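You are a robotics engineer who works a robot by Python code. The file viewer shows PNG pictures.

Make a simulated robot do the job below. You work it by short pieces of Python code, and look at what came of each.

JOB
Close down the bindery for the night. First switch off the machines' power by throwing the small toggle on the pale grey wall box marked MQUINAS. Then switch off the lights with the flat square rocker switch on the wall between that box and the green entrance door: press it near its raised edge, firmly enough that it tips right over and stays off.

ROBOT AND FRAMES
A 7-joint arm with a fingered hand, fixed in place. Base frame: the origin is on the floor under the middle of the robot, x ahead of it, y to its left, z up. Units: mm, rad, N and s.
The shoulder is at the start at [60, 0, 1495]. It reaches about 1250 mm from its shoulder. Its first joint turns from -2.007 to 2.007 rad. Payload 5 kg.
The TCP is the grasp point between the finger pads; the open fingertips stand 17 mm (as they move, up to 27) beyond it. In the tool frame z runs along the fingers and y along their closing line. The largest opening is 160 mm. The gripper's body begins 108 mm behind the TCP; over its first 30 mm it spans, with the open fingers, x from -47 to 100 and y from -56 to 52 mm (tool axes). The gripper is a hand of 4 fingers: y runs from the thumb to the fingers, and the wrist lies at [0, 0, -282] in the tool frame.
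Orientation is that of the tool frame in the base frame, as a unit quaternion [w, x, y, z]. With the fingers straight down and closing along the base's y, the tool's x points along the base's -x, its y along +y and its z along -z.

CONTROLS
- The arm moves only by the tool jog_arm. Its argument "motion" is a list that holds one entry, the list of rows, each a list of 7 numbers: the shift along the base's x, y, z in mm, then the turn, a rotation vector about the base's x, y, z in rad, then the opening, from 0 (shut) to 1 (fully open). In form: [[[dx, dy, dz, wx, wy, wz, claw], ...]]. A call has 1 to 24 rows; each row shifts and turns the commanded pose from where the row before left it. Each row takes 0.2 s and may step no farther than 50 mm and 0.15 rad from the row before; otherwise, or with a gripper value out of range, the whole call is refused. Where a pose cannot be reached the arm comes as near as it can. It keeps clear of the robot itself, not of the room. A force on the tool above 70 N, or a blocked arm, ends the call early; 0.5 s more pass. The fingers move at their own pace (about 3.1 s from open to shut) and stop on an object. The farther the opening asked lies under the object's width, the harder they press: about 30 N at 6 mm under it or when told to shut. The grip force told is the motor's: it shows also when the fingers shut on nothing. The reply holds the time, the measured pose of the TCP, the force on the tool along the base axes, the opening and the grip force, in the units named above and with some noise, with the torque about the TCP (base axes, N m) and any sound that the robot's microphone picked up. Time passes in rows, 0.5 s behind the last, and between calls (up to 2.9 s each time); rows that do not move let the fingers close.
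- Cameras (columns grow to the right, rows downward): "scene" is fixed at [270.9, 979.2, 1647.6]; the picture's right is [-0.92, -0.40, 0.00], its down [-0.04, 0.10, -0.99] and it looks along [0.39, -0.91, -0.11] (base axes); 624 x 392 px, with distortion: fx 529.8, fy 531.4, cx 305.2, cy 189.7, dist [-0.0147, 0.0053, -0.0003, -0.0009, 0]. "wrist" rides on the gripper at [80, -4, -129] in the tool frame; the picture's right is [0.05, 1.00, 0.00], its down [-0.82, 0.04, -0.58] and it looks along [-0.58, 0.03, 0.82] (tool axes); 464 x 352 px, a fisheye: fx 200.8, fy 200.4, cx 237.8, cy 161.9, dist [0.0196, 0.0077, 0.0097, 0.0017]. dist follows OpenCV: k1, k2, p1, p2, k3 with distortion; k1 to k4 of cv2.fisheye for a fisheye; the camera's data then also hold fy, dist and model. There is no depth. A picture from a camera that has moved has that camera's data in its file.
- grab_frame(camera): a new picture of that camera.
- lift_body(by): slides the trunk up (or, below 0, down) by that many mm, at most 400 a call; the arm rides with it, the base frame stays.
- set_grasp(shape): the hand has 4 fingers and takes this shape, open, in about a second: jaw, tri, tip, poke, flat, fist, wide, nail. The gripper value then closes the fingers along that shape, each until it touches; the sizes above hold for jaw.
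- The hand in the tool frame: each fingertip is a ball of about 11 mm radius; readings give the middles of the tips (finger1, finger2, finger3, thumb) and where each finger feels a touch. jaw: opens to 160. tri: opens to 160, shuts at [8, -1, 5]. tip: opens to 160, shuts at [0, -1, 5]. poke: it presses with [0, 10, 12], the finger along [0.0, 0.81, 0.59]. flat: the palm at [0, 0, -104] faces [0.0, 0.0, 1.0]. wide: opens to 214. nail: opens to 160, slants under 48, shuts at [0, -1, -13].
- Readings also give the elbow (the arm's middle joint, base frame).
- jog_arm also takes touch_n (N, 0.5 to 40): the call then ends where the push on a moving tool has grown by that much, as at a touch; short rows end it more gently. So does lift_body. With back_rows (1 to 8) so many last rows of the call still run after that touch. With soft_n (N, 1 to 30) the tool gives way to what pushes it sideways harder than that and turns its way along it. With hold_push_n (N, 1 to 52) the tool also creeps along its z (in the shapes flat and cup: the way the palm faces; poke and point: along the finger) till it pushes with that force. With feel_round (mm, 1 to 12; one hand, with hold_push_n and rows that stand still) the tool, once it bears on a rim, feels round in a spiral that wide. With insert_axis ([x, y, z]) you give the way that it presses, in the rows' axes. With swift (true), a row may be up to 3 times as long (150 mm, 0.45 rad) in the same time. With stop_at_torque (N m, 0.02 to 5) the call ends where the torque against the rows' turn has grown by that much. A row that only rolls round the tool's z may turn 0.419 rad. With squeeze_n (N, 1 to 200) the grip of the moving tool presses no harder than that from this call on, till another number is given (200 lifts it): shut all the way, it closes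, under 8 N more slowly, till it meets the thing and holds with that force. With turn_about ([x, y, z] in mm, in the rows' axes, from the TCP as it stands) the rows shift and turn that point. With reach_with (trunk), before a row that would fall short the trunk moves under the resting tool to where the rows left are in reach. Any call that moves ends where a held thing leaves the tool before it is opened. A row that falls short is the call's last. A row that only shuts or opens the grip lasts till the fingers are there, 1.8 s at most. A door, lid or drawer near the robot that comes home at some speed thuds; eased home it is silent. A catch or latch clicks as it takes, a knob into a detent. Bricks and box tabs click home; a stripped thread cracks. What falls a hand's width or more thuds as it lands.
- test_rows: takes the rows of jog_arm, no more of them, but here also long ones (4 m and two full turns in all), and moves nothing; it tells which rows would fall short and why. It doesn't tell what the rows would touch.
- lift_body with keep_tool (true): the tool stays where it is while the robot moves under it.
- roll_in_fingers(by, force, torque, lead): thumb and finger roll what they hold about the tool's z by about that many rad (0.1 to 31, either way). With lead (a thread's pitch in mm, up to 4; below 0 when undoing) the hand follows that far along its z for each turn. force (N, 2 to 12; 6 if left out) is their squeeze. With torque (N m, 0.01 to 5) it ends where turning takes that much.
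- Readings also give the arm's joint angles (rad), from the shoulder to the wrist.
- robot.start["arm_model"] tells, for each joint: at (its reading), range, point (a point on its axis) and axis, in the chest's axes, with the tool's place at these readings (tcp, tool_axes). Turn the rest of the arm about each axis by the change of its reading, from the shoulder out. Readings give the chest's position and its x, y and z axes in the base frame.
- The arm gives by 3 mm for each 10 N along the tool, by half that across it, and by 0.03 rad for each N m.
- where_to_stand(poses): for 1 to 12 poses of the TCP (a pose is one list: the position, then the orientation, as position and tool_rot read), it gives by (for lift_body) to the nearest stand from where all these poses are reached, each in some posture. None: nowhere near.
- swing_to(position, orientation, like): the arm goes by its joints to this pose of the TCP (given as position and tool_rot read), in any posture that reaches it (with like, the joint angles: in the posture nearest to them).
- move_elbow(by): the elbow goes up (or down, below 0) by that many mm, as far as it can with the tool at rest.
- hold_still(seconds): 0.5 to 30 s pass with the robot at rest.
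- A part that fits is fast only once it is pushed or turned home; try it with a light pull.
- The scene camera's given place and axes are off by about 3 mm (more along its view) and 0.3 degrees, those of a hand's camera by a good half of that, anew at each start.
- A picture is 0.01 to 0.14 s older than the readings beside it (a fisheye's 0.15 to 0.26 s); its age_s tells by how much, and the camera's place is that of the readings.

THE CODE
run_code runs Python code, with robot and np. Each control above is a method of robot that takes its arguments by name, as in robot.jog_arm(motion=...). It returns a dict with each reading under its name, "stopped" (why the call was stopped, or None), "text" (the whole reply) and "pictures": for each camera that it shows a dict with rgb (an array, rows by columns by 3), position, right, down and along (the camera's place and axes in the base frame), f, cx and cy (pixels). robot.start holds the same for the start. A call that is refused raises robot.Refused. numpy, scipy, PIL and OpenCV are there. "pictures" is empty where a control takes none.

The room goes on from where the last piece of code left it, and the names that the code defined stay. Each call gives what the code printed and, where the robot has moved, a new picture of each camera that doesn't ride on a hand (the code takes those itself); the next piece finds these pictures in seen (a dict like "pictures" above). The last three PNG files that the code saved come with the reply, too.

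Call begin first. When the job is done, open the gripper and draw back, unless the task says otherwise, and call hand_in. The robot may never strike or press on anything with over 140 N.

Request:
begin()

```text
The code runs in /workdir/runs/start0.
t: 0.0
position: [521.9, -447.0, 1648.3]
tool_rot: [-0.001, 0.0, 1.0, 0.0]
ft_force: [-0.1, 0.6, -0.2]
moment: [-0.01, -0.01, 0.05]
gripper_width: 160.0
grasp_force: 0.1
shape: jaw
fingertips: [[29.2, 89.7, 6.8], [-0.4, 89.6, 7.1], [-30.2, 90.1, 6.8], [-1.0, -92.0, 4.5]]
joint angles: [0.723, 0.281, -0.059, 1.454, 0.016, 1.407, -2.353]
elbow: [192.1, -121.7, 1961.9]
trunk travel left (down, up): [-850.0, 140.0]
chest position: [0.6, -0.5, 1494.1]
chest axes: [[1.0, 0.0, 0.0], [0.0, 1.0, 0.0001], [0.0, -0.0001, 1.0]]
at 0 s; pictures: scene
```

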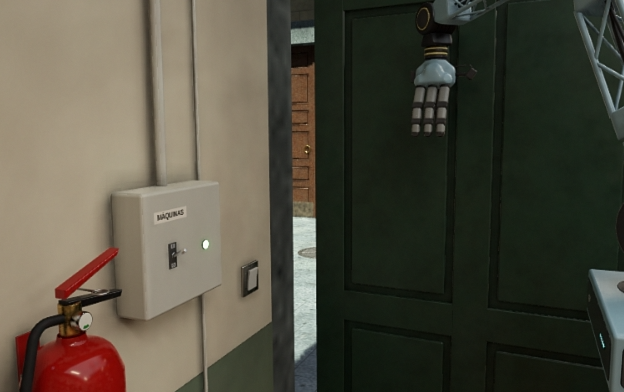

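```python
from PIL import Image
import cv2
print(robot.start.keys())
print(robot.start['arm_model'])
for k,v in robot.start['pictures'].items():
    print(k,{a:b for a,b in v.items() if a!='rgb'})
r=robot.grab_frame(camera='wrist')
print(r['text'])
p=r['pictures']['wrist']
print({a:b for a,b in p.items() if a!='rgb'})
Image.fromarray(p['rgb']).resize((928,704),Image.LANCZOS).save('w0.png')
s=robot.start['pictures']['scene']['rgb']
Image.fromarray(s[160:340,90:300]).resize((1050,900),Image.LANCZOS).save('s0.png')
```

```text
dict_keys(['stopped', 'text', 't', 'position', 'tool_rot', 'ft_force', 'moment', 'gripper_width', 'grasp_force', 'shape', 'fingertips', 'joint angles', 'elbow', 'trunk travel left (down, up)', 'chest position', 'chest axes', 'pictures', 'arm_model'])
{'at': [0.72257, 0.281, -0.05899, 1.45421, 0.01641, 1.40674, -2.35235], 'range': [[-1.95477, 1.95477], [-0.31416, 2.70526], [-2.56563, 2.56563], [0.03491, 2.56563], [-2.86234, 2.86234], [-2.00713, 2.00713], [-3.00197, 3.00197]], 'point': [[59.9, 0.1, -99.9], [59.9, 0.1, 0.1], [91.1, -27.4, 144.0], [193.1, -120.7, 467.8], [301.9, -227.7, 486.3], [521.3, -445.5, 435.2], [521.3, -445.5, 365.2]], 'axis': [[0.0, -0.0001, -1.0], [0.6613, 0.7502, 0.0], [0.208, -0.1833, 0.9608], [0.7026, 0.7114, -0.0163], [0.7001, -0.6952, -0.1631], [0.7046, 0.7096, -0.0001], [0.0001, -0.0002, -1.0]], 'slides': [False, False, False, False, False, False, False], 'tcp': [521.3, -445.6, 153.5], 'tool_axes': [[-1.0, 0.0003, -0.0001], [0.0003, 1.0, -0.0002], [0.0001, -0.0002, -1.0]]}
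scene {'position': array([ 270.9,  979.2, 1647.6]), 'right': array([-0.9179, -0.3969,  0.    ]), 'down': array([-0.0443,  0.1024, -0.9938]), 'along': array([ 0.3944, -0.9121, -0.1116]), 'f': 529.8, 'cx': 305.2, 'cy': 189.7, 'fy': 531.4, 'dist': array([-0.0147,  0.0053, -0.0003, -0.0009,  0.    ]), 'model': 'radial', 'age_s': 0.02}
wrist {'position': array([ 440.2, -449.8, 1776. ]), 'right': array([-5.210e-02,  9.987e-01, -9.000e-04]), 'down': array([0.8151, 0.043 , 0.5777]), 'along': array([ 0.577 ,  0.0294, -0.8163]), 'f': 200.8, 'cx': 237.8, 'cy': 161.9, 'fy': 200.4, 'dist': array([0.0196, 0.0077, 0.0097, 0.0017]), 'model': 'fisheye', 'age_s': 0.235}
taken
{'position': array([ 440.2, -449.8, 1776. ]), 'right': array([-5.210e-02,  9.987e-01, -9.000e-04]), 'down': array([0.8151, 0.043 , 0.5777]), 'along': array([ 0.577 ,  0.0294, -0.8163]), 'f': 200.8, 'cx': 237.8, 'cy': 161.9, 'fy': 200.4, 'dist': array([0.0196, 0.0077, 0.0097, 0.0017]), 'model': 'fisheye', 'age_s': 0.235}
at 0 s; pictures: w0.png, s0.png
```

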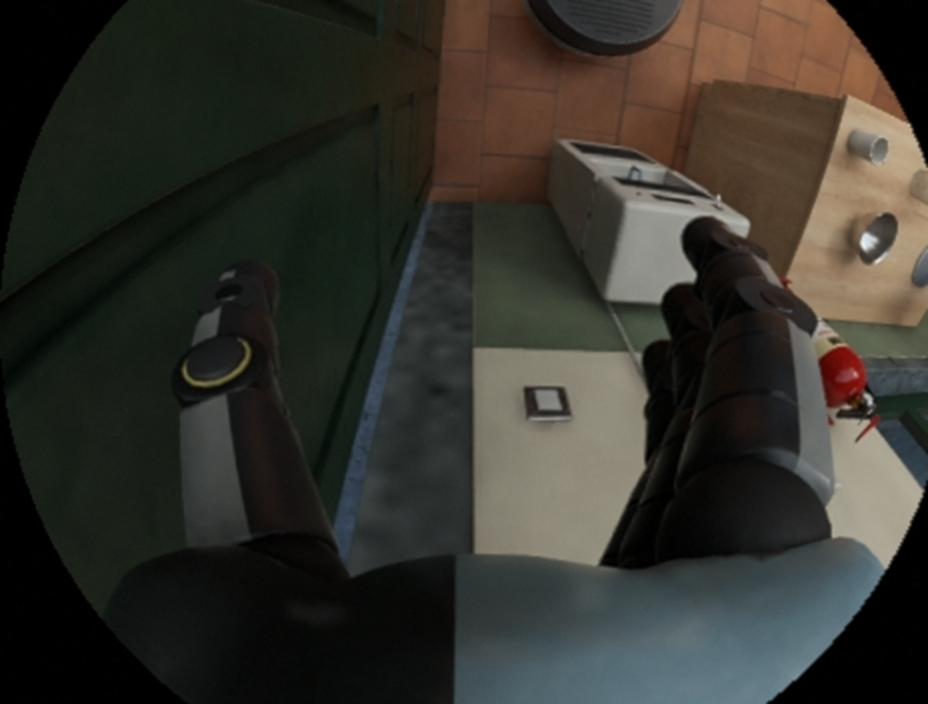

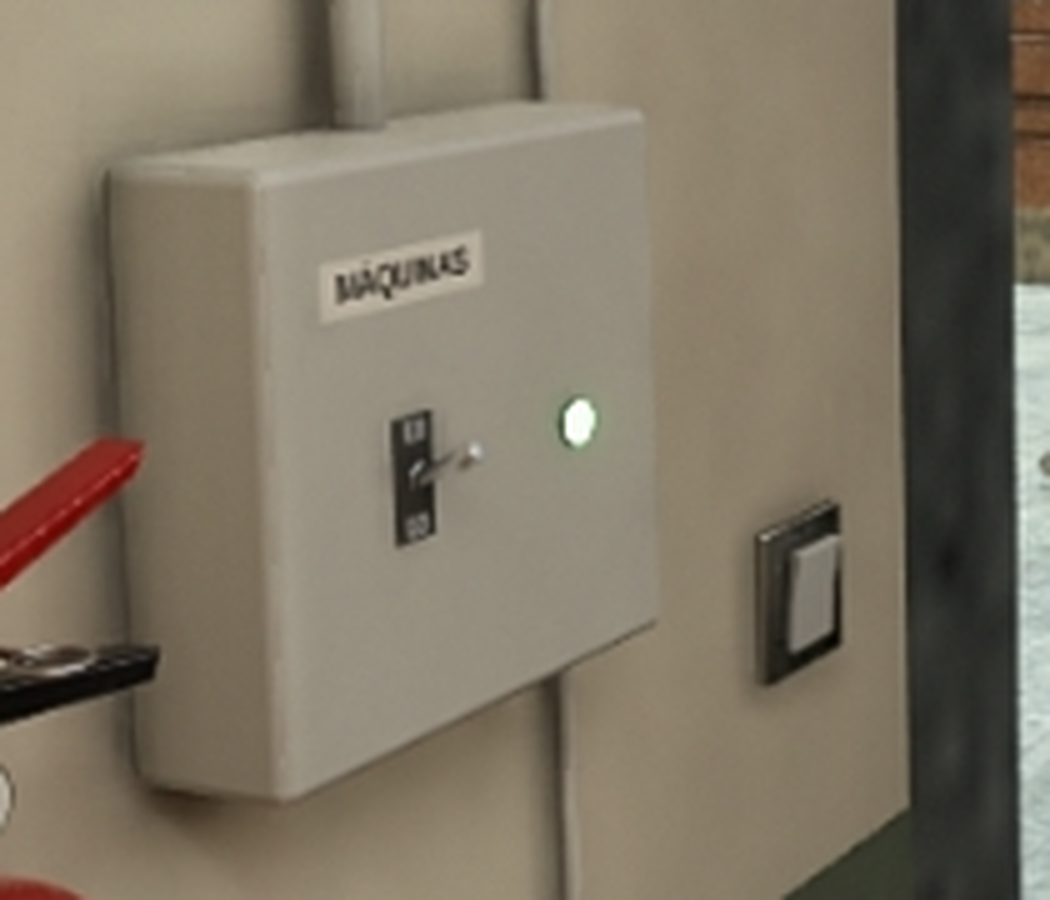

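```python
from scipy.spatial.transform import Rotation as Rot
def K(c): return np.array([[c['f'],0,c['cx']],[0,c.get('fy',c['f']),c['cy']],[0,0,1.]])
def Rc(c): return np.array([c['right'],c['down'],c['along']],float)
def ray(c,u,v):
    pt=np.array([[[u,v]]],float)
    if c['model']=='fisheye':
        x=(u-c['cx'])/c['f']; y=(v-c['cy'])/c['fy']; td=np.hypot(x,y); k=c['dist']; t=td
        for i in range(30):
            t=td/(1+k[0]*t**2+k[1]*t**4+k[2]*t**6+k[3]*t**8)
        d=np.array([x/td*np.sin(t),y/td*np.sin(t),np.cos(t)]) if td>1e-9 else np.array([0,0,1.])
    else:
        n=cv2.undistortPoints(pt,K(c),np.array(c['dist']))[0,0]; d=np.array([n[0],n[1],1.])
    d=Rc(c).T@d
    return np.array(c['position'],float),d/np.linalg.norm(d)
def proj(c,P):
    q=Rc(c)@(np.array(P,float)-c['position'])
    if c['model']=='fisheye':
        r=np.hypot(q[0],q[1]); t=np.arctan2(r,q[2]); k=c['dist']
        td=t*(1+k[0]*t**2+k[1]*t**4+k[2]*t**6+k[3]*t**8)
        return np.array([c['cx']+c['f']*td*q[0]/r,c['cy']+c['fy']*td*q[1]/r])
    return cv2.projectPoints(q[None],np.zeros(3),np.zeros(3),K(c),np.array(c['dist']))[0][0,0]
def tri(rays):
    A=np.zeros((3,3));b=np.zeros(3)
    for o,d in rays:
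        M=np.eye(3)-np.outer(d,d);A+=M;b+=M@o
    P=np.linalg.solve(A,b)
    return P,[float(np.linalg.norm(np.cross(P-o,d))) for o,d in rays]
def onplane(c,u,v,x,n=np.array([1.,0,0])):
    o,d=ray(c,u,v); return o+d*(x-o@n)/(d@n)
S0=robot.start['pictures']['scene']; W0=p
sc=lambda u,v:(90+(u+.5)/5-.5,160+(v+.5)/5-.5)
print(tri([ray(S0,*sc(815,592)),ray(W0,548/2-.25,401/2-.25)]))
print('corner',tri([ray(S0,*sc(908,806)),ray(W0,474/2-.25,348/2-.25)]))
for n,uv in dict(tog=(472,455),base=(415,475),lamp=(578,421)).items():
    for x in (760,800,850): print(n,x,onplane(S0,*sc(*uv),x))
```

```text
(array([ 982.04335981, -284.97423193, 1242.94596835]), [6.28924610948594, 6.289246109485808])
corner (array([ 998.18894572, -426.62836089, 1068.40454131]), [6.2678953086220295, 6.2678953086221965])
tog 760 [ 760.          318.61125887 1463.52277273]
tog 800 [ 800.          264.58641805 1448.46840943]
tog 850 [ 850.          197.05536703 1429.6504553 ]
base 760 [ 760.          346.74549798 1463.37639496]
base 800 [ 800.          295.02155588 1448.31006046]
base 850 [ 850.          230.36662826 1429.47714235]
lamp 760 [ 760.          261.19469388 1462.76389156]
lamp 800 [ 800.          202.47416179 1447.64746478]
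lamp 850 [ 850.          129.07349668 1428.7519313 ]
at 0 s; pictures: none, as the robot has not moved
```

```python
ez=np.array([0,0,1.])
for uv in [(440,20),(434,190),(480,200),(550,200),(555,140),(700,85)]:
    print(uv,onplane(W0,uv[0]/2,uv[1]/2,0,ez))
r=robot.set_grasp(shape='poke');print(r['text'])
def wshot(name,scale=2):
    c=robot.grab_frame(camera='wrist')['pictures']['wrist']
    Image.fromarray(c['rgb']).resize((464*scale,352*scale),Image.LANCZOS).save(name);return c
def crop(c,name,u0,v0,u1,v1,s=5):
    Image.fromarray(c['rgb'][v0:v1,u0:u1]).resize(((u1-u0)*s,(v1-v0)*s),Image.LANCZOS).save(name)
robot.hold_still(seconds=0.5)
w=wshot('w1.png')
s=robot.grab_frame(camera='scene')['pictures']['scene'];crop(s,'s1.png',370,0,510,160)
```

```text
(440, 20) [ 211.85418082 -605.96327363    0.        ]
(434, 190) [ 963.56267601 -612.44580282    0.        ]
(480, 200) [1002.75833236 -401.88348248    0.        ]
(550, 200) [979.552025   -80.52739238   0.        ]
(555, 140) [697.80669753 -92.1972329    0.        ]
(700, 85) [334.84533616 547.14460735   0.        ]
t: 1.6
position: [522.0, -447.0, 1648.5]
tool_rot: [-0.001, 0.0, 1.0, 0.0]
ft_force: [-1.5, -0.1, -0.3]
moment: [0.0, 0.04, 0.0]
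gripper_width: 0.1
grasp_force: 0.1
shape: poke
fingertips: [[30.1, 12.8, -38.2], [0.8, 13.5, -35.0], [-30.6, 12.3, -37.6], [0.0, 5.2, 4.8]]
joint angles: [0.723, 0.281, -0.059, 1.454, 0.017, 1.407, -2.353]
elbow: [192.1, -121.7, 1961.9]
trunk travel left (down, up): [-850.0, 140.0]
chest position: [0.6, -0.6, 1494.1]
chest axes: [[1.0, 0.0, -0.0001], [0.0, 1.0, 0.0001], [0.0001, -0.0001, 1.0]]
at 2 s; pictures: scene, w1.png, s1.png
```

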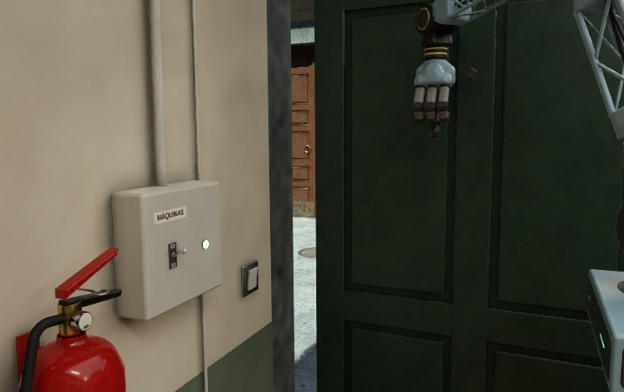

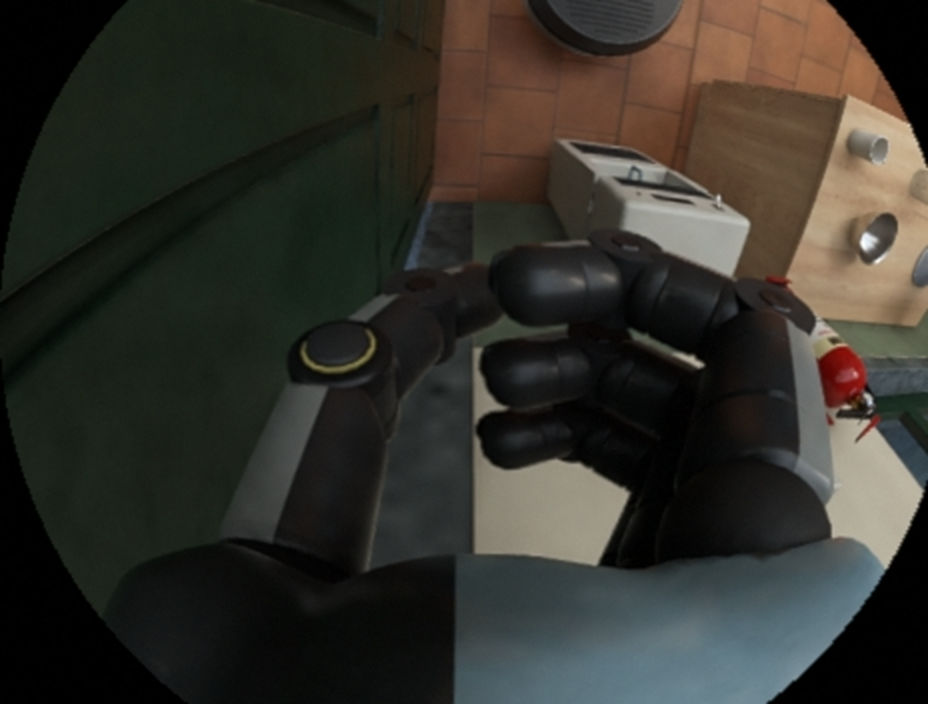

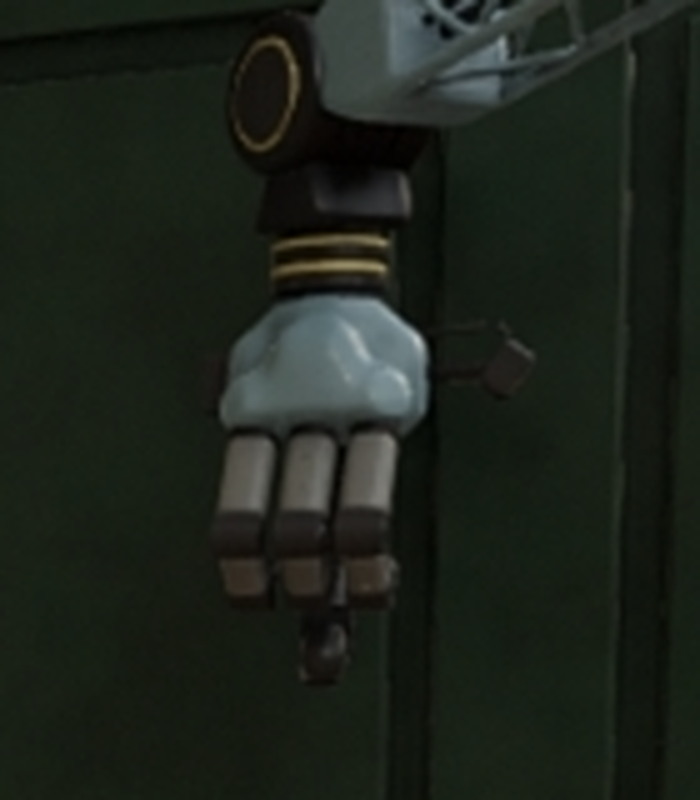

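```python
def q2R(q): return Rot.from_quat([q[1],q[2],q[3],q[0]])
def R2q(R):
    q=R.as_quat();return [float(q[3]),float(q[0]),float(q[1]),float(q[2])]
last=r
def show(r):
    print('stopped',r['stopped'],'| pos',np.round(r['position'],1),'rot',np.round(r['tool_rot'],3),'F',r['ft_force'],'j',r['joint angles'],'elbow',r['elbow'])
    for l in r['text'].split('\n'):
        if any(k in l.lower() for k in('sound','touch','click','heard','short','thud')): print('   >>',l)
def mkrows(pos,R,claw,step=35,astep=0.11,frm=None):
    frm=frm or last
    dp=np.array(pos,float)-np.array(frm['position'])
    dw=np.zeros(3) if R is None else (R*q2R(frm['tool_rot']).inv()).as_rotvec()
    n=int(max(1,np.ceil(np.linalg.norm(dp)/step),np.ceil(np.linalg.norm(dw)/astep)))
    return [[*map(float,dp/n),*map(float,dw/n),claw] for i in range(n)]
def jog(rows,**kw):
    global last
    for i in range(0,len(rows),24):
        last=robot.jog_arm(motion=[rows[i:i+24]],**kw)
        if last['stopped']: break
    show(last);return last
def goto(pos,R=None,claw=0,step=35,**kw): return jog(mkrows(pos,R,claw,step),**kw)
RB=Rot.from_matrix(np.array([[0,0,1],[0,-1,0],[1,0,0]]).T)
last=robot.set_grasp(shape='jaw');show(last)
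goto([560,-150,1600],None,1)
Rdown=Rot.from_matrix(np.array([[0,1,0],[1,0,0],[0,0,-1]]).T)
for Rm in (Rdown,Rot.from_matrix(np.array([[0,-1,0],[-1,0,0],[0,0,-1]]).T)):
    rows=mkrows([560,-150,1600],Rm,1)
    print(robot.test_rows(motion=[rows])['text'])
```

```text
stopped None | pos [ 522.  -447.  1648.4] rot [-0.001  0.     1.     0.   ] F [-0.1, -0.4, 0.5] j [0.723, 0.281, -0.059, 1.454, 0.016, 1.407, -2.353] elbow [192.1, -121.7, 1961.9]
stopped None | pos [ 558.  -149.7 1599.5] rot [-0.001  0.     1.    -0.001] F [0.0, 0.4, 0.7] j [0.41, 0.056, 0.126, 1.85, -0.009, 1.237, -1.852] elbow [121.7, -24.7, 1991.4]
every row is in reach
fingertips at the last pose, as now bent (base frame): [[652.0, -119.0, 1594.0], [651.0, -149.0, 1594.0], [652.0, -179.0, 1594.0], [468.0, -149.0, 1596.0]]
every row is in reach
fingertips at the last pose, as now bent (base frame): [[470.0, -179.0, 1594.0], [471.0, -149.0, 1594.0], [470.0, -119.0, 1594.0], [654.0, -149.0, 1596.0]]
at 5 s; pictures: scene
```

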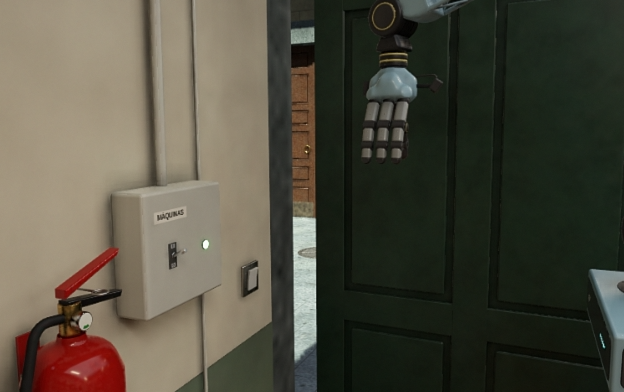

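```python
goto([560,-150,1600],Rdown,1)
Rd2=Rot.from_matrix(np.array([[1,0,0],[0,-1,0],[0,0,-1]]).T)
goto([580,-80,1560],Rd2,1)
rows=mkrows([740,0,1470],RB,1)
print(robot.test_rows(motion=[rows])['text'])
```

```text
stopped None | pos [ 560.  -149.6 1600.5] rot [-0.001  0.708  0.707 -0.001] F [-0.7, -0.6, 0.6] j [0.344, 0.059, 0.059, 1.843, -0.005, 1.241, -0.279] elbow [130.1, -24.6, 1991.2]
stopped None | pos [ 579.3  -79.5 1561.1] rot [ 0.001  1.     0.001 -0.002] F [-0.4, 0.0, -0.6] j [0.192, 0.089, 0.045, 1.897, -0.009, 1.157, 1.428] elbow [146.3, -14.9, 1987.5]
every row is in reach
fingertips at the last pose, as now bent (base frame): [[746.0, -91.0, 1498.0], [746.0, -90.0, 1468.0], [746.0, -91.0, 1438.0], [745.0, 93.0, 1468.0]]
at 12 s; pictures: scene
```

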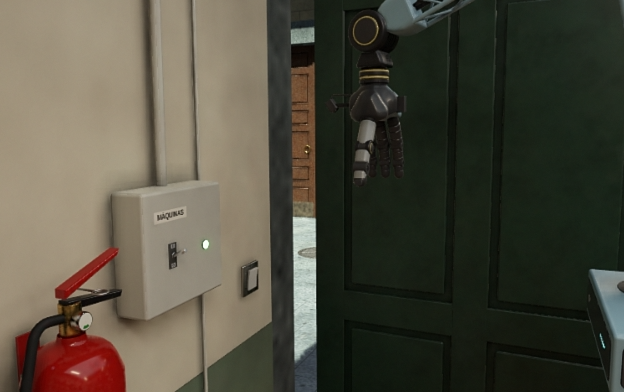

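```python
goto([700,0,1470],RB,1)
robot.hold_still(seconds=0.5)
W1=wshot('w1.png')
```

```text
stopped None | pos [ 678.7  -16.4 1485.5] rot [ 0.002  0.81  -0.001  0.587] F [0.8, -0.9, 0.0] j [-0.806, 0.274, -0.918, 2.56, -0.194, -0.876, 1.874] elbow [194.7, 91.2, 1967.1]
   >> out of reach, approached as far as the arm can: row 13 (row 13: joint 4 at its end (1 is at the shoulder); short by 10.0 mm and 0.105 rad)
at 19 s; pictures: scene, w1.png
```

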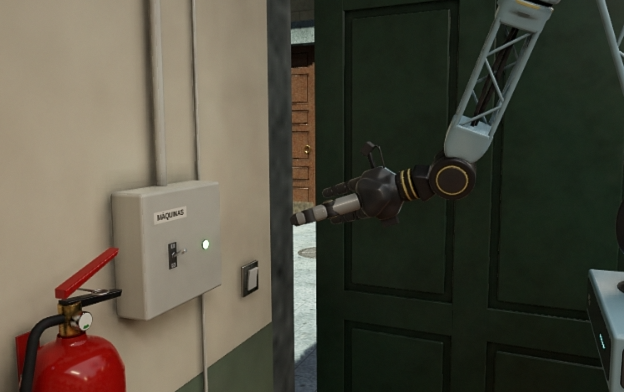

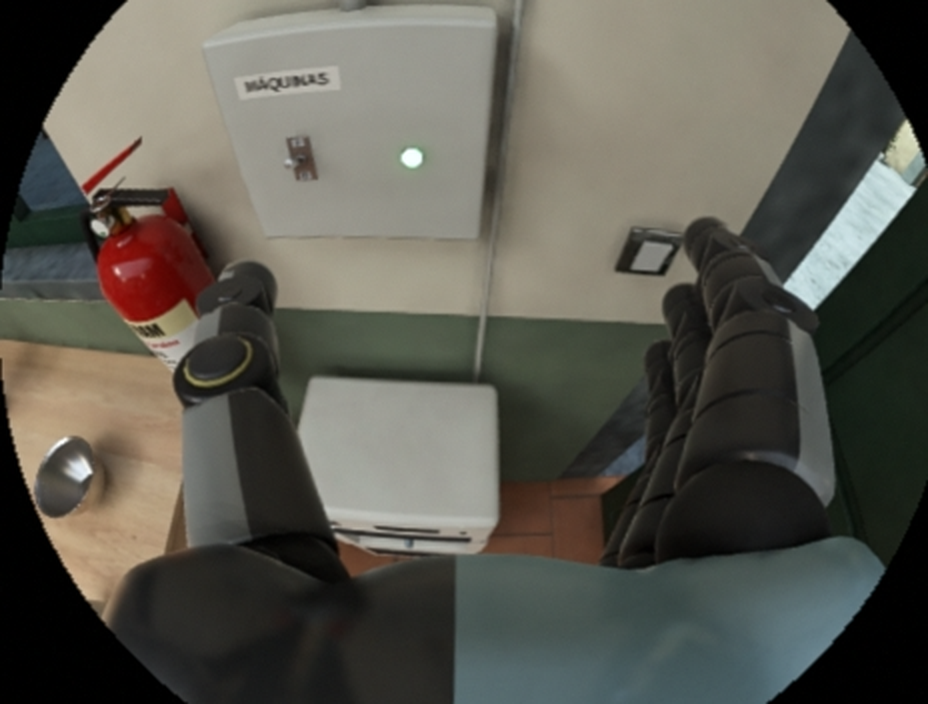

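```python
wv=lambda u,v:(u/2-.25,v/2-.25)
for n,a,b in [('tip',(472,455),(290,163)),('lamp',(578,421),(412,157)),('plate',(414,478),(301,158)),('boxBL',(285,797),(266,237)),('boxBR',(657,623),(479,239)),('boxTL',(262,185),(205,47)),('rocker',(815,592),(651,256))]:
    print(n,tri([ray(S0,*sc(*a)),ray(W1,*wv(*b))]))
crop(W1,'c1.png',120,50,230,110,8)
```

```text
tip (array([ 886.90982639,  150.30711847, 1420.30600058]), [4.307764491099407, 4.307764491100081])
lamp (array([ 912.03050672,   41.16647741, 1409.40554359]), [3.8921946720664717, 3.892194672066294])
plate (array([ 913.95069774,  151.49337277, 1409.210612  ]), [4.606685817912617, 4.606685817911695])
boxBL (array([ 918.71015249,  226.66944005, 1303.48420687]), [3.497964028277927, 3.497964028277919])
boxBR (array([ 919.86660758,  -27.37101088, 1301.59006691]), [5.100830890490795, 5.100830890490606])
boxTL (array([ 919.97166183,  223.76931609, 1531.68997203]), [3.4856853082651633, 3.485685308265009])
rocker (array([ 976.04645831, -274.78257331, 1245.15614069]), [5.316170890395375, 5.3161708903954885])
at 19 s; pictures: c1.png
```

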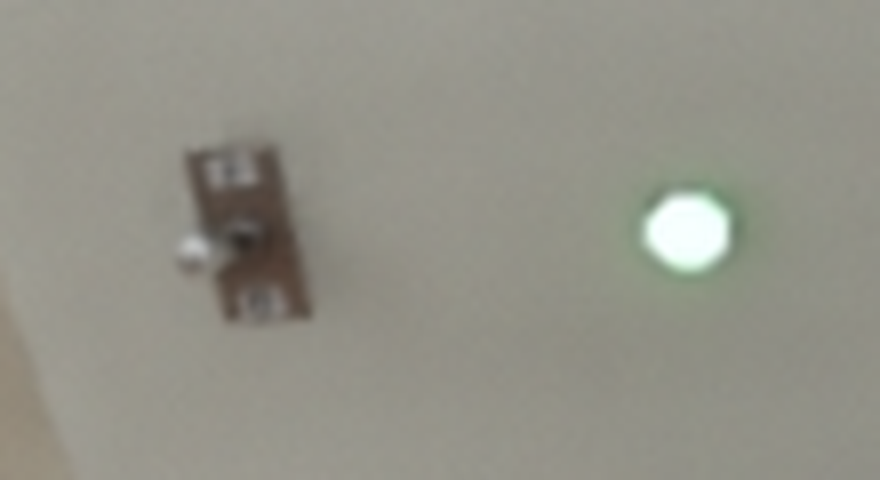

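```python
print(tri([ray(S0,117,250),ray(W1,*wv(140,140))]))
Rt=Rot.from_rotvec([0,np.radians(0),0])*RB
goto([790,60,1440],RB,1)
robot.hold_still(seconds=0.5)
W2=wshot('w2.png')
goto([830,150,1420],RB,1)
robot.hold_still(seconds=0.5)
W3=wshot('w3.png')
```

```text
(array([ 895.53941286,  319.27519654, 1458.29911856]), [6.39022009309762, 6.390220093097667])
stopped None | pos [ 790.9   61.  1440.3] rot [-0.002  0.707  0.     0.708] F [0.6, 0.0, 0.0] j [-0.703, 0.721, -0.651, 2.335, 0.173, -1.307, 1.944] elbow [349.4, 210.0, 1847.4]
stopped None | pos [ 831.4  148.9 1421.4] rot [-0.002  0.707  0.     0.708] F [0.2, 0.2, -0.6] j [-0.782, 0.784, -0.571, 2.194, 0.349, -1.204, 1.857] elbow [341.4, 253.1, 1821.8]
at 24 s; pictures: scene, w2.png, w3.png
```

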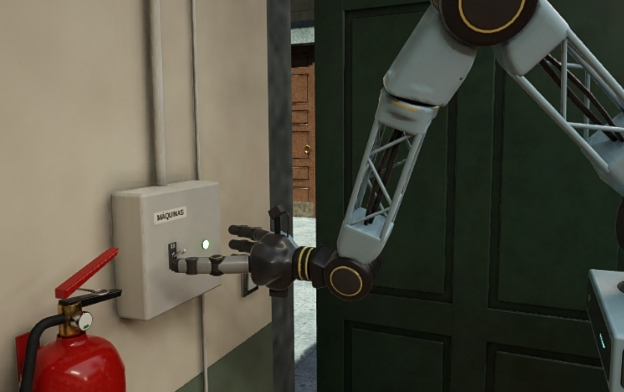

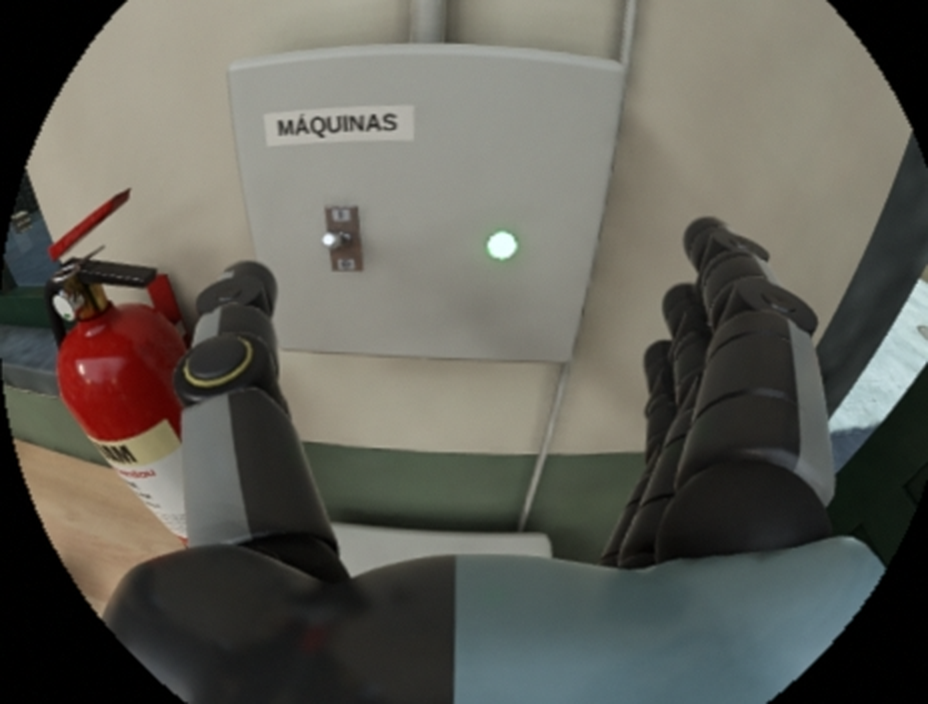

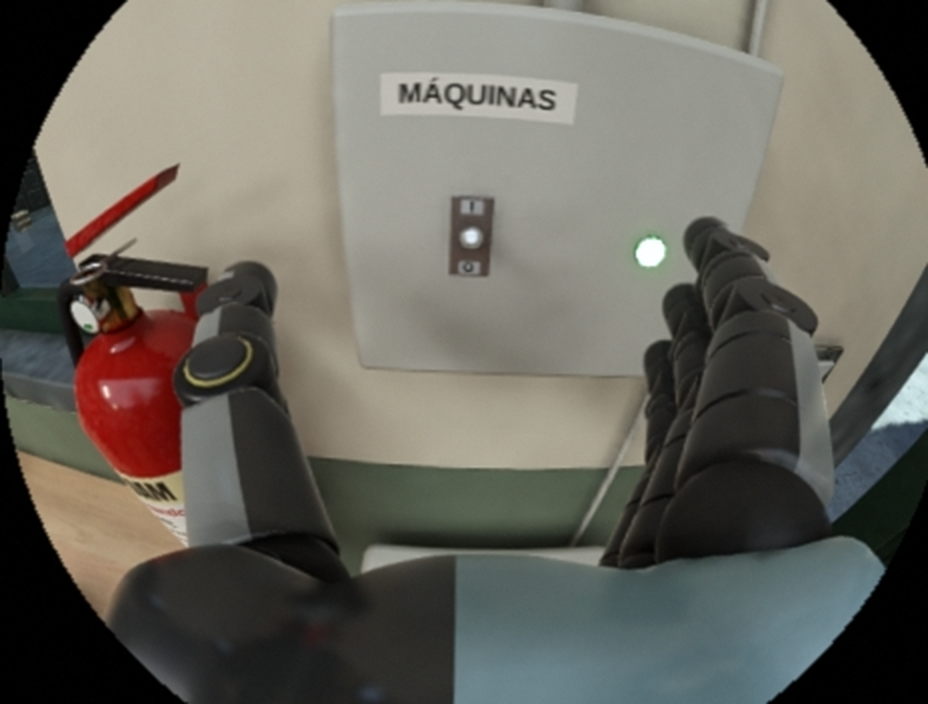

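```python
goto([835,80,1350],RB,1)
robot.hold_still(seconds=0.5)
W4=robot.grab_frame(camera='wrist')['pictures']['wrist']
def cropP(c,P,h=25,s=10):
    u,v=np.round(proj(c,P)).astype(int);u0=max(u-h,0);v0=max(v-h,0)
    im=Image.fromarray(c['rgb'][v0:v0+2*h,u0:u0+2*h]).resize((2*h*s,2*h*s),Image.BICUBIC)
    return im,(u0,v0)
ims=[cropP(c,[900,150,1412]) for c in (W2,W3,W4)]
Image.fromarray(np.hstack([np.array(i[0]) for i in ims])).save('c.png');print([i[1] for i in ims])
def blob(c,P,h=15):
    u,v=np.round(proj(c,P)).astype(int);a=c['rgb'][v-h:v+h,u-h:u+h].astype(float)[...,1]
    m=a>235;ys,xs=np.nonzero(m);return xs.mean()+u-h,ys.mean()+v-h
L=[912,41,1409]
print(tri([ray(c,*blob(c,L)) for c in (W1,W2,W3,W4)]))
```

```text
stopped None | pos [ 832.8   78.9 1347.8] rot [0.003 0.707 0.001 0.707] F [0.8, -0.2, 0.8] j [-0.667, 0.951, -0.574, 2.187, 0.284, -1.353, 1.979] elbow [410.9, 247.9, 1759.6]
[(np.int64(144), np.int64(98)), (np.int64(212), np.int64(98)), (np.int64(142), np.int64(28))]
(array([ 915.75448384,   41.8754236 , 1410.65519193]), [0.8103570296904374, 0.4257660338071087, 0.4673457642660231, 0.6849403927386931])
at 25 s; pictures: scene, c.png
```

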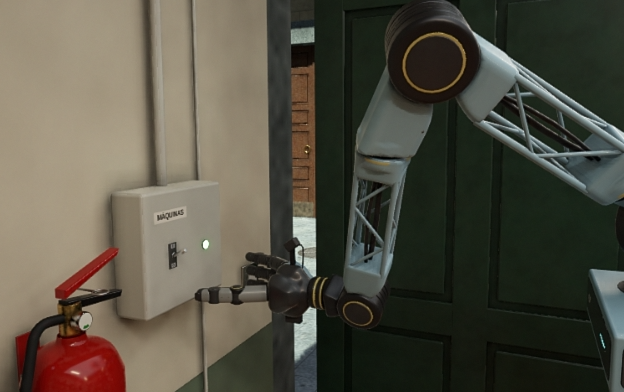

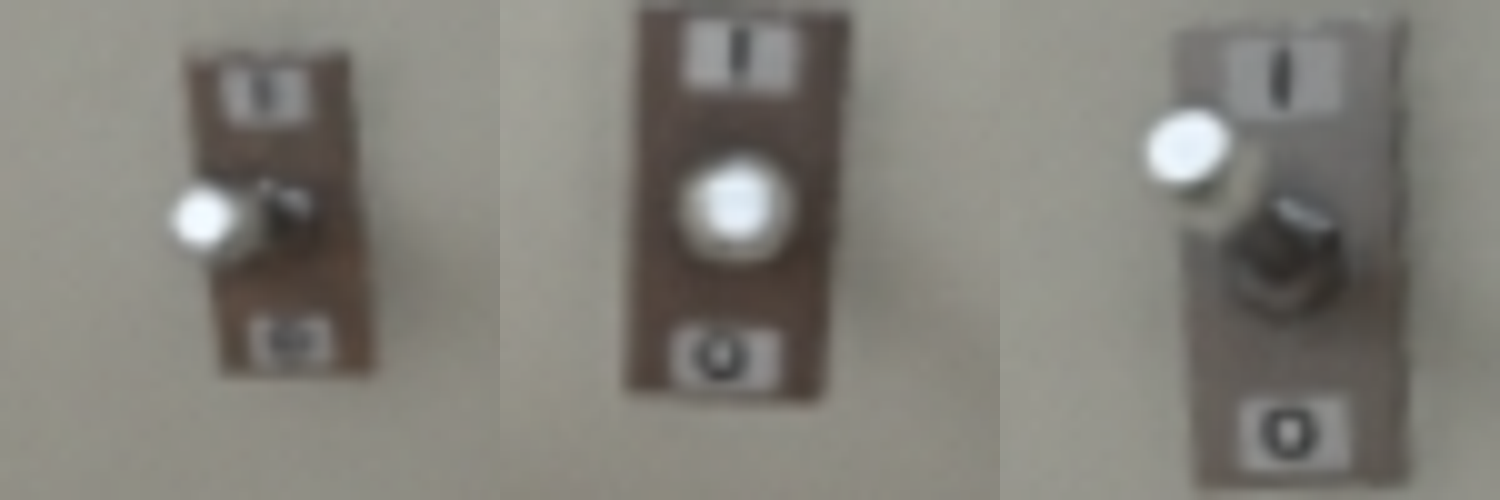

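```python
offs=[i[1] for i in ims]
def cp(k,u,v): return (offs[k][0]+(u-500*k+.5)/10-.5,offs[k][1]+(v+.5)/10-.5)
cs=(W2,W3,W4)
for n,pts in dict(tip=[(202,217),(737,203),(1187,147)],I=[(265,95),(740,55),(1283,77)],O=[(290,341),(722,359),(1291,434)],BL=[(221,377),(625,396),(1197,490)],BR=[(378,376),(826,402),(1411,484)]).items():
    print(n,tri([ray(c,*cp(k,*pts[k])) for k,c in enumerate(cs)]))
# check camera against the fingertips
for c in (W3,):
    pass
```

```text
tip (array([ 887.72055819,  152.16858877, 1423.46417326]), [0.41337408690300015, 0.21172021934881102, 0.6155825817790299])
I (array([ 916.59257553,  152.27070309, 1429.44688125]), [0.42284282261815886, 0.44924789153382805, 0.7727770646684079])
O (array([ 916.89183648,  152.74557923, 1391.2336946 ]), [0.2753283381285412, 0.41237506021894965, 0.6793521404154237])
BL (array([ 917.20933359,  164.2194566 , 1385.25543567]), [0.5801482861094397, 0.4187546060951032, 0.89464903550751])
BR (array([ 917.82356762,  139.97494766, 1385.34951621]), [0.46961708455438145, 0.26735687970717237, 0.7112195645695802])
at 25 s; pictures: none, as the robot has not moved
```

```python
goto([820,155,1455],RB,1)
last=robot.set_grasp(shape='poke');show(last);print(last['fingertips'])
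goto([860,155,1455],RB,0,step=15)
print(last['fingertips'])
goto([889,155,1455],RB,0,step=5,touch_n=4)
last=robot.hold_still(seconds=0.6);show(last)
def tipb(r=None):
    r=r or last
    return np.array(r['position'])+q2R(r['tool_rot']).apply(r['fingertips'][3])
print('thumb',tipb(),last['fingertips'])
W5=wshot('w5.png')
def sshot(name='s.png',box=(130,200,290,310),s=6):
    c=robot.grab_frame(camera='scene')['pictures']['scene'];crop(c,name,*box,s);return c
sshot()
```

```text
stopped None | pos [ 820.3  156.7 1456.8] rot [ 0.002  0.709 -0.003  0.705] F [-0.4, -1.0, 0.0] j [-0.827, 0.7, -0.597, 2.22, 0.358, -1.145, 1.813] elbow [314.0, 240.2, 1854.1]
stopped None | pos [ 820.3  157.2 1456.6] rot [ 0.     0.709 -0.001  0.705] F [-0.4, -0.6, -0.6] j [-0.826, 0.702, -0.597, 2.22, 0.358, -1.147, 1.813] elbow [315.1, 238.3, 1853.8]
[[29.6, 12.3, -35.4], [0.4, 13.8, -33.2], [-30.4, 12.6, -35.0], [0.9, 5.3, 4.2]]
stopped None | pos [ 860.5  153.7 1455.5] rot [0.    0.706 0.    0.708] F [0.4, 0.4, 1.2] j [-0.787, 0.747, -0.602, 2.128, 0.333, -1.108, 1.831] elbow [336.7, 243.4, 1839.6]
[[30.0, 13.4, -38.6], [-0.2, 13.8, -38.7], [-29.9, 14.0, -39.2], [0.8, -0.2, 5.5]]
stopped None | pos [ 888.5  155.7 1454.3] rot [0.001 0.706 0.    0.708] F [-0.2, 0.2, 0.1] j [-0.757, 0.773, -0.592, 2.059, 0.326, -1.072, 1.826] elbow [347.6, 237.8, 1828.2]
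stopped None | pos [ 888.8  155.7 1454.1] rot [0.    0.706 0.001 0.708] F [0.8, -0.1, 0.9] j [-0.757, 0.773, -0.592, 2.059, 0.326, -1.072, 1.826] elbow [347.6, 237.8, 1828.2]
thumb [ 894.29742613  155.90891987 1454.91526586] [[30.0, 13.4, -38.6], [-0.2, 13.8, -38.7], [-29.9, 14.0, -39.2], [0.8, -0.2, 5.5]]
at 32 s; pictures: scene, w5.png, s.png
```

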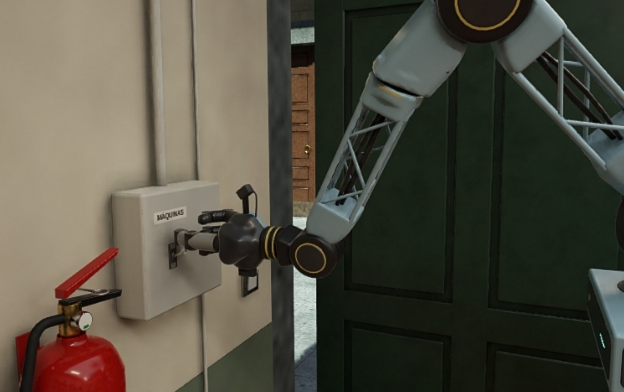

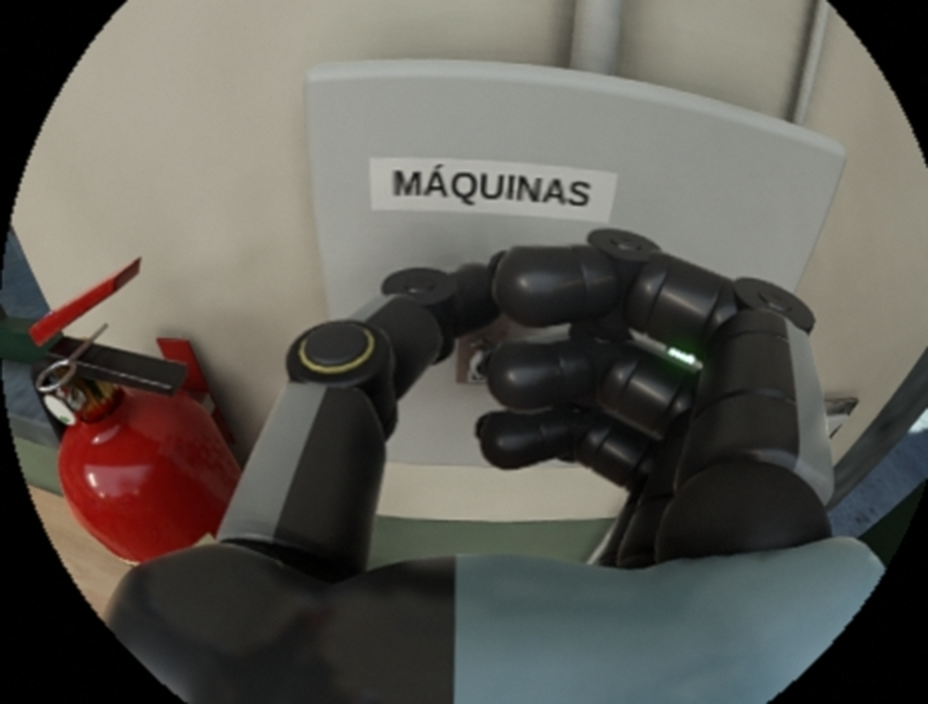

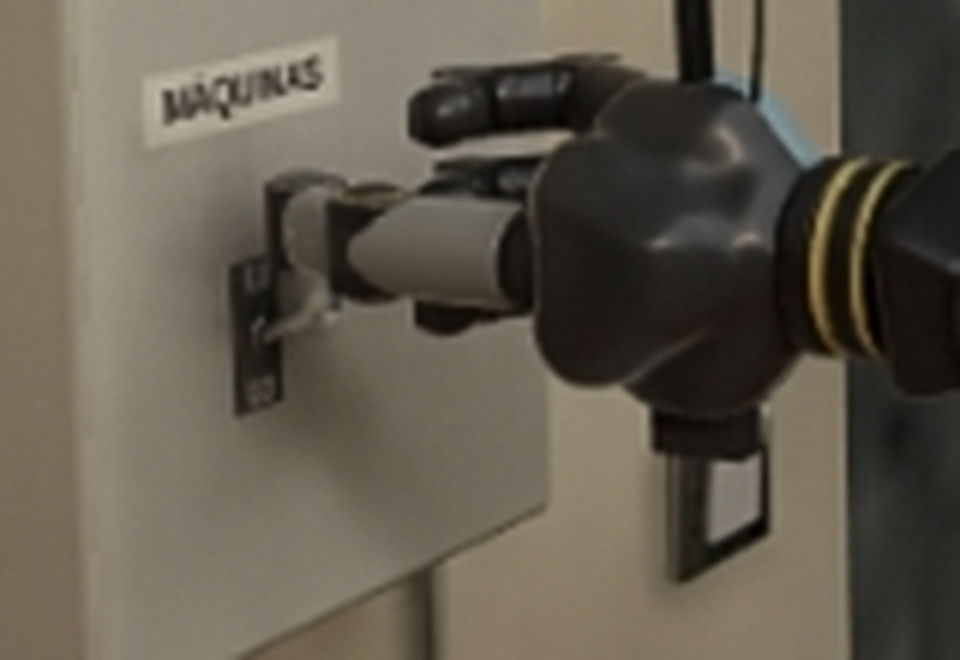

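```python
jog([[-0.5,-5.5,-5,0,0,0,0]])
print(tipb())
jog([[0,0,-2,0,0,0,0]]*12,touch_n=2.5)
print(last['text']);print(tipb())
sshot()
```

```text
stopped None | pos [ 888.3  150.1 1448.9] rot [0.    0.706 0.001 0.708] F [-0.8, 0.8, 0.7] j [-0.745, 0.782, -0.588, 2.059, 0.316, -1.082, 1.834] elbow [351.7, 237.5, 1827.0]
[ 893.79742613  150.30891987 1449.71526586]
stopped None | pos [ 888.9  151.  1425.7] rot [0.001 0.706 0.    0.709] F [0.3, -0.3, -0.1] j [-0.742, 0.826, -0.579, 2.053, 0.332, -1.11, 1.852] elbow [365.9, 247.0, 1804.1]
   >> heard: click
t: 35.6
position: [888.9, 151.0, 1425.7]
tool_rot: [0.001, 0.706, 0.0, 0.709]
ft_force: [0.3, -0.3, -0.1]
moment: [-0.03, -0.01, 0.0]
gripper_width: 0.0
grasp_force: 0.0
shape: poke
fingertips: [[30.0, 13.4, -38.6], [-0.2, 13.8, -38.7], [-29.9, 14.0, -39.2], [-0.1, 0.1, 4.4]]
joint angles: [-0.742, 0.826, -0.579, 2.053, 0.332, -1.11, 1.852]
elbow: [365.9, 247.0, 1804.1]
joints allow a turn about the tool's z of: [3.142, -3.142]
trunk travel left (down, up): [-850.0, 140.0]
chest position: [-0.8, 0.7, 1494.8]
chest axes: [[1.0, 0.0, -0.0001], [0.0, 1.0, -0.0002], [0.0001, 0.0002, 1.0]]
heard: click
[ 893.30023833  150.8936527  1425.61880358]
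at 36 s; pictures: scene, s.png
```

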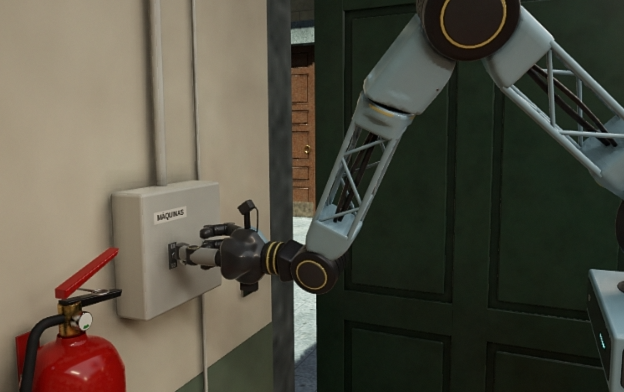

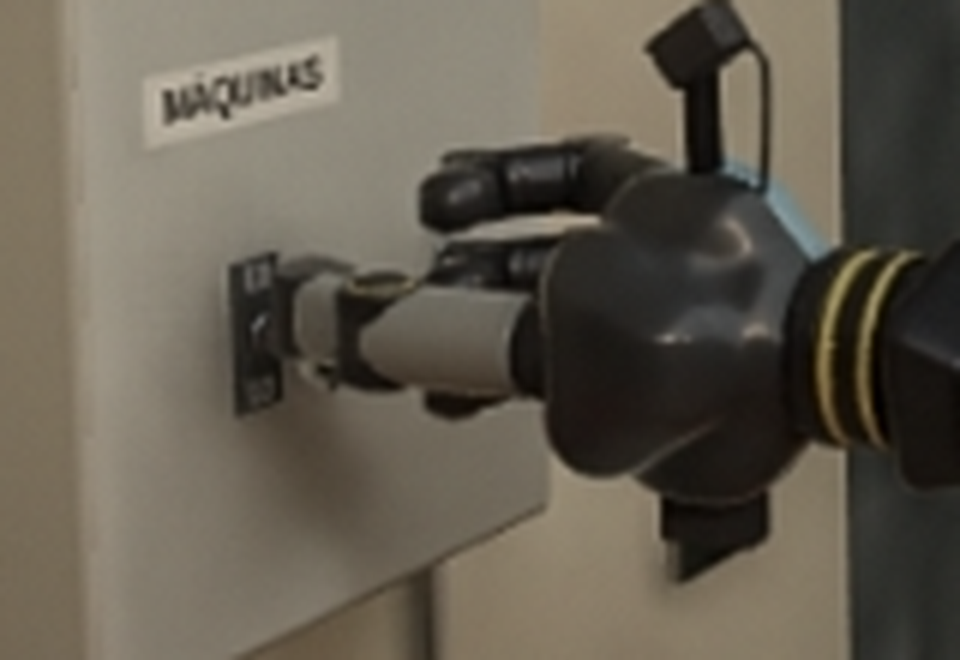

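```python
jog([[-5,0,5,0,0,0,0]]*2+[[-20,0,0,0,0,0,0]]*3)
last=robot.set_grasp(shape='jaw');show(last)
goto([830,80,1370],RB,1)
robot.hold_still(seconds=0.6)
W6=wshot('w6.png')
goto([800,-60,1350],RB,1)
sshot()
```

```text
stopped None | pos [ 816.3  149.  1436.5] rot [0.001 0.706 0.    0.708] F [0.0, 0.8, -0.2] j [-0.812, 0.745, -0.59, 2.231, 0.353, -1.201, 1.847] elbow [326.7, 248.6, 1837.1]
stopped None | pos [ 816.6  148.8 1436.3] rot [0.    0.706 0.001 0.708] F [-0.2, 0.7, 0.0] j [-0.812, 0.745, -0.59, 2.231, 0.353, -1.201, 1.847] elbow [326.7, 248.6, 1837.1]
stopped None | pos [ 832.7   78.4 1368.8] rot [0.    0.706 0.001 0.708] F [0.3, -1.0, -0.2] j [-0.675, 0.902, -0.59, 2.203, 0.26, -1.328, 1.972] elbow [397.1, 236.2, 1772.9]
stopped None | pos [ 799.2  -58.2 1348.3] rot [0.    0.707 0.    0.707] F [0.4, 0.6, 0.6] j [-0.473, 0.977, -0.663, 2.274, 0.052, -1.536, 2.105] elbow [458.2, 175.0, 1744.3]
at 43 s; pictures: scene, w6.png, s.png
```

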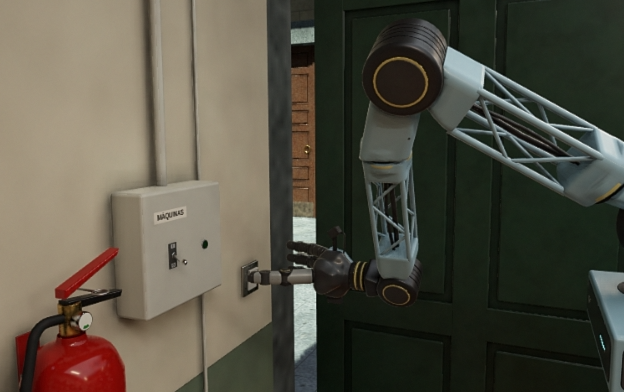

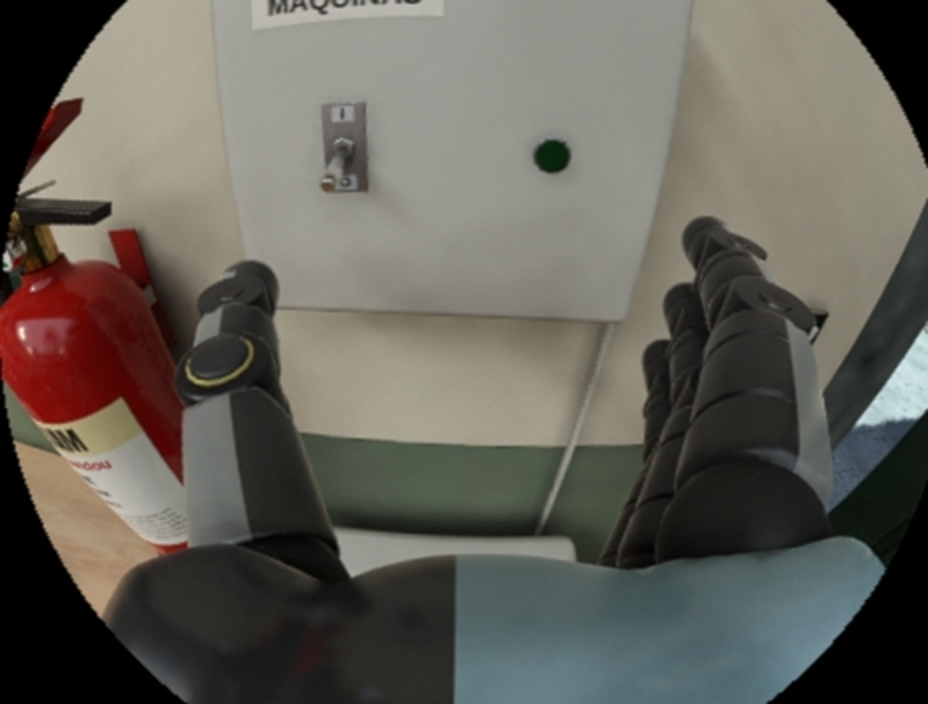

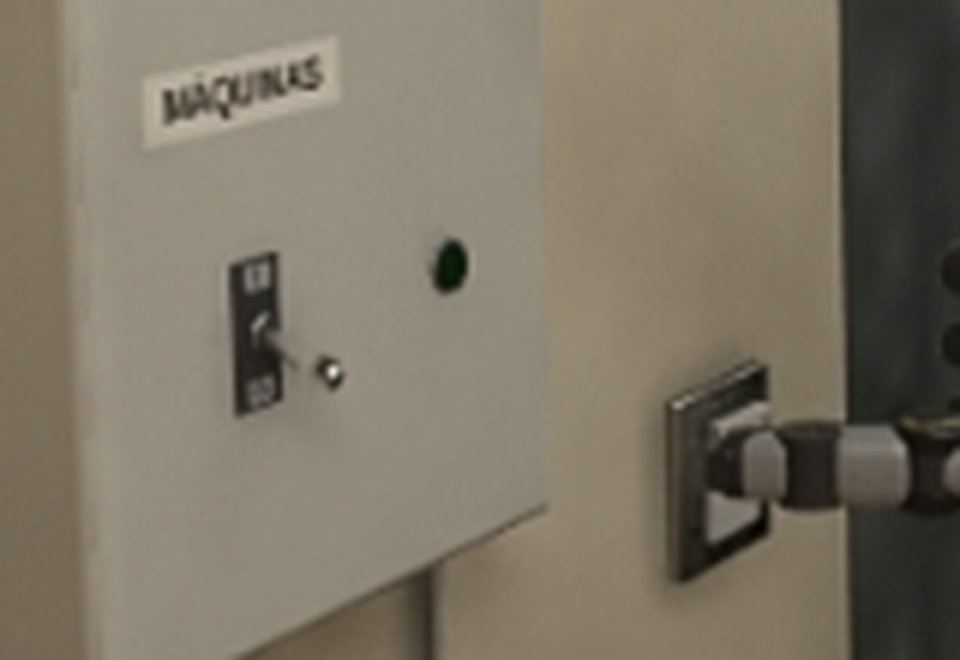

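```python
Ws=[]
for P in ([880,-190,1260],[905,-278,1290],[905,-335,1200]):
    goto(P,RB,1);robot.hold_still(seconds=0.6)
    Ws.append(robot.grab_frame(camera='wrist')['pictures']['wrist'])
ims=[cropP(c,[978,-278,1245],h=45,s=6) for c in Ws]
offs=[i[1] for i in ims];print(offs)
Image.fromarray(np.hstack([np.array(i[0]) for i in ims])).save('c.png')
crop(S0,'s.png',230,250,270,305,16)
Image.fromarray(Ws[1]['rgb']).resize((928,704),Image.LANCZOS).save('w.png')
```

```text
stopped None | pos [ 878.4 -189.9 1261.8] rot [0.001 0.706 0.    0.708] F [0.4, -0.5, 0.5] j [-0.227, 1.223, -0.674, 1.943, -0.03, -1.531, 2.199] elbow [535.0, 81.2, 1631.5]
stopped None | pos [ 905.3 -278.5 1291.5] rot [ 0.     0.71  -0.002  0.704] F [0.2, -0.6, 1.0] j [-0.115, 1.23, -0.749, 1.815, -0.147, -1.478, 2.292] elbow [543.0, 23.9, 1634.5]
stopped None | pos [ 907.1 -336.3 1198.7] rot [-0.001  0.707  0.001  0.707] F [0.8, 0.7, -0.3] j [0.019, 1.412, -0.702, 1.625, -0.117, -1.518, 2.274] elbow [558.9, -35.2, 1544.1]
[(np.int64(261), np.int64(79)), (np.int64(191), np.int64(106)), (np.int64(135), np.int64(25))]
at 50 s; pictures: scene, c.png, s.png, w.png
```

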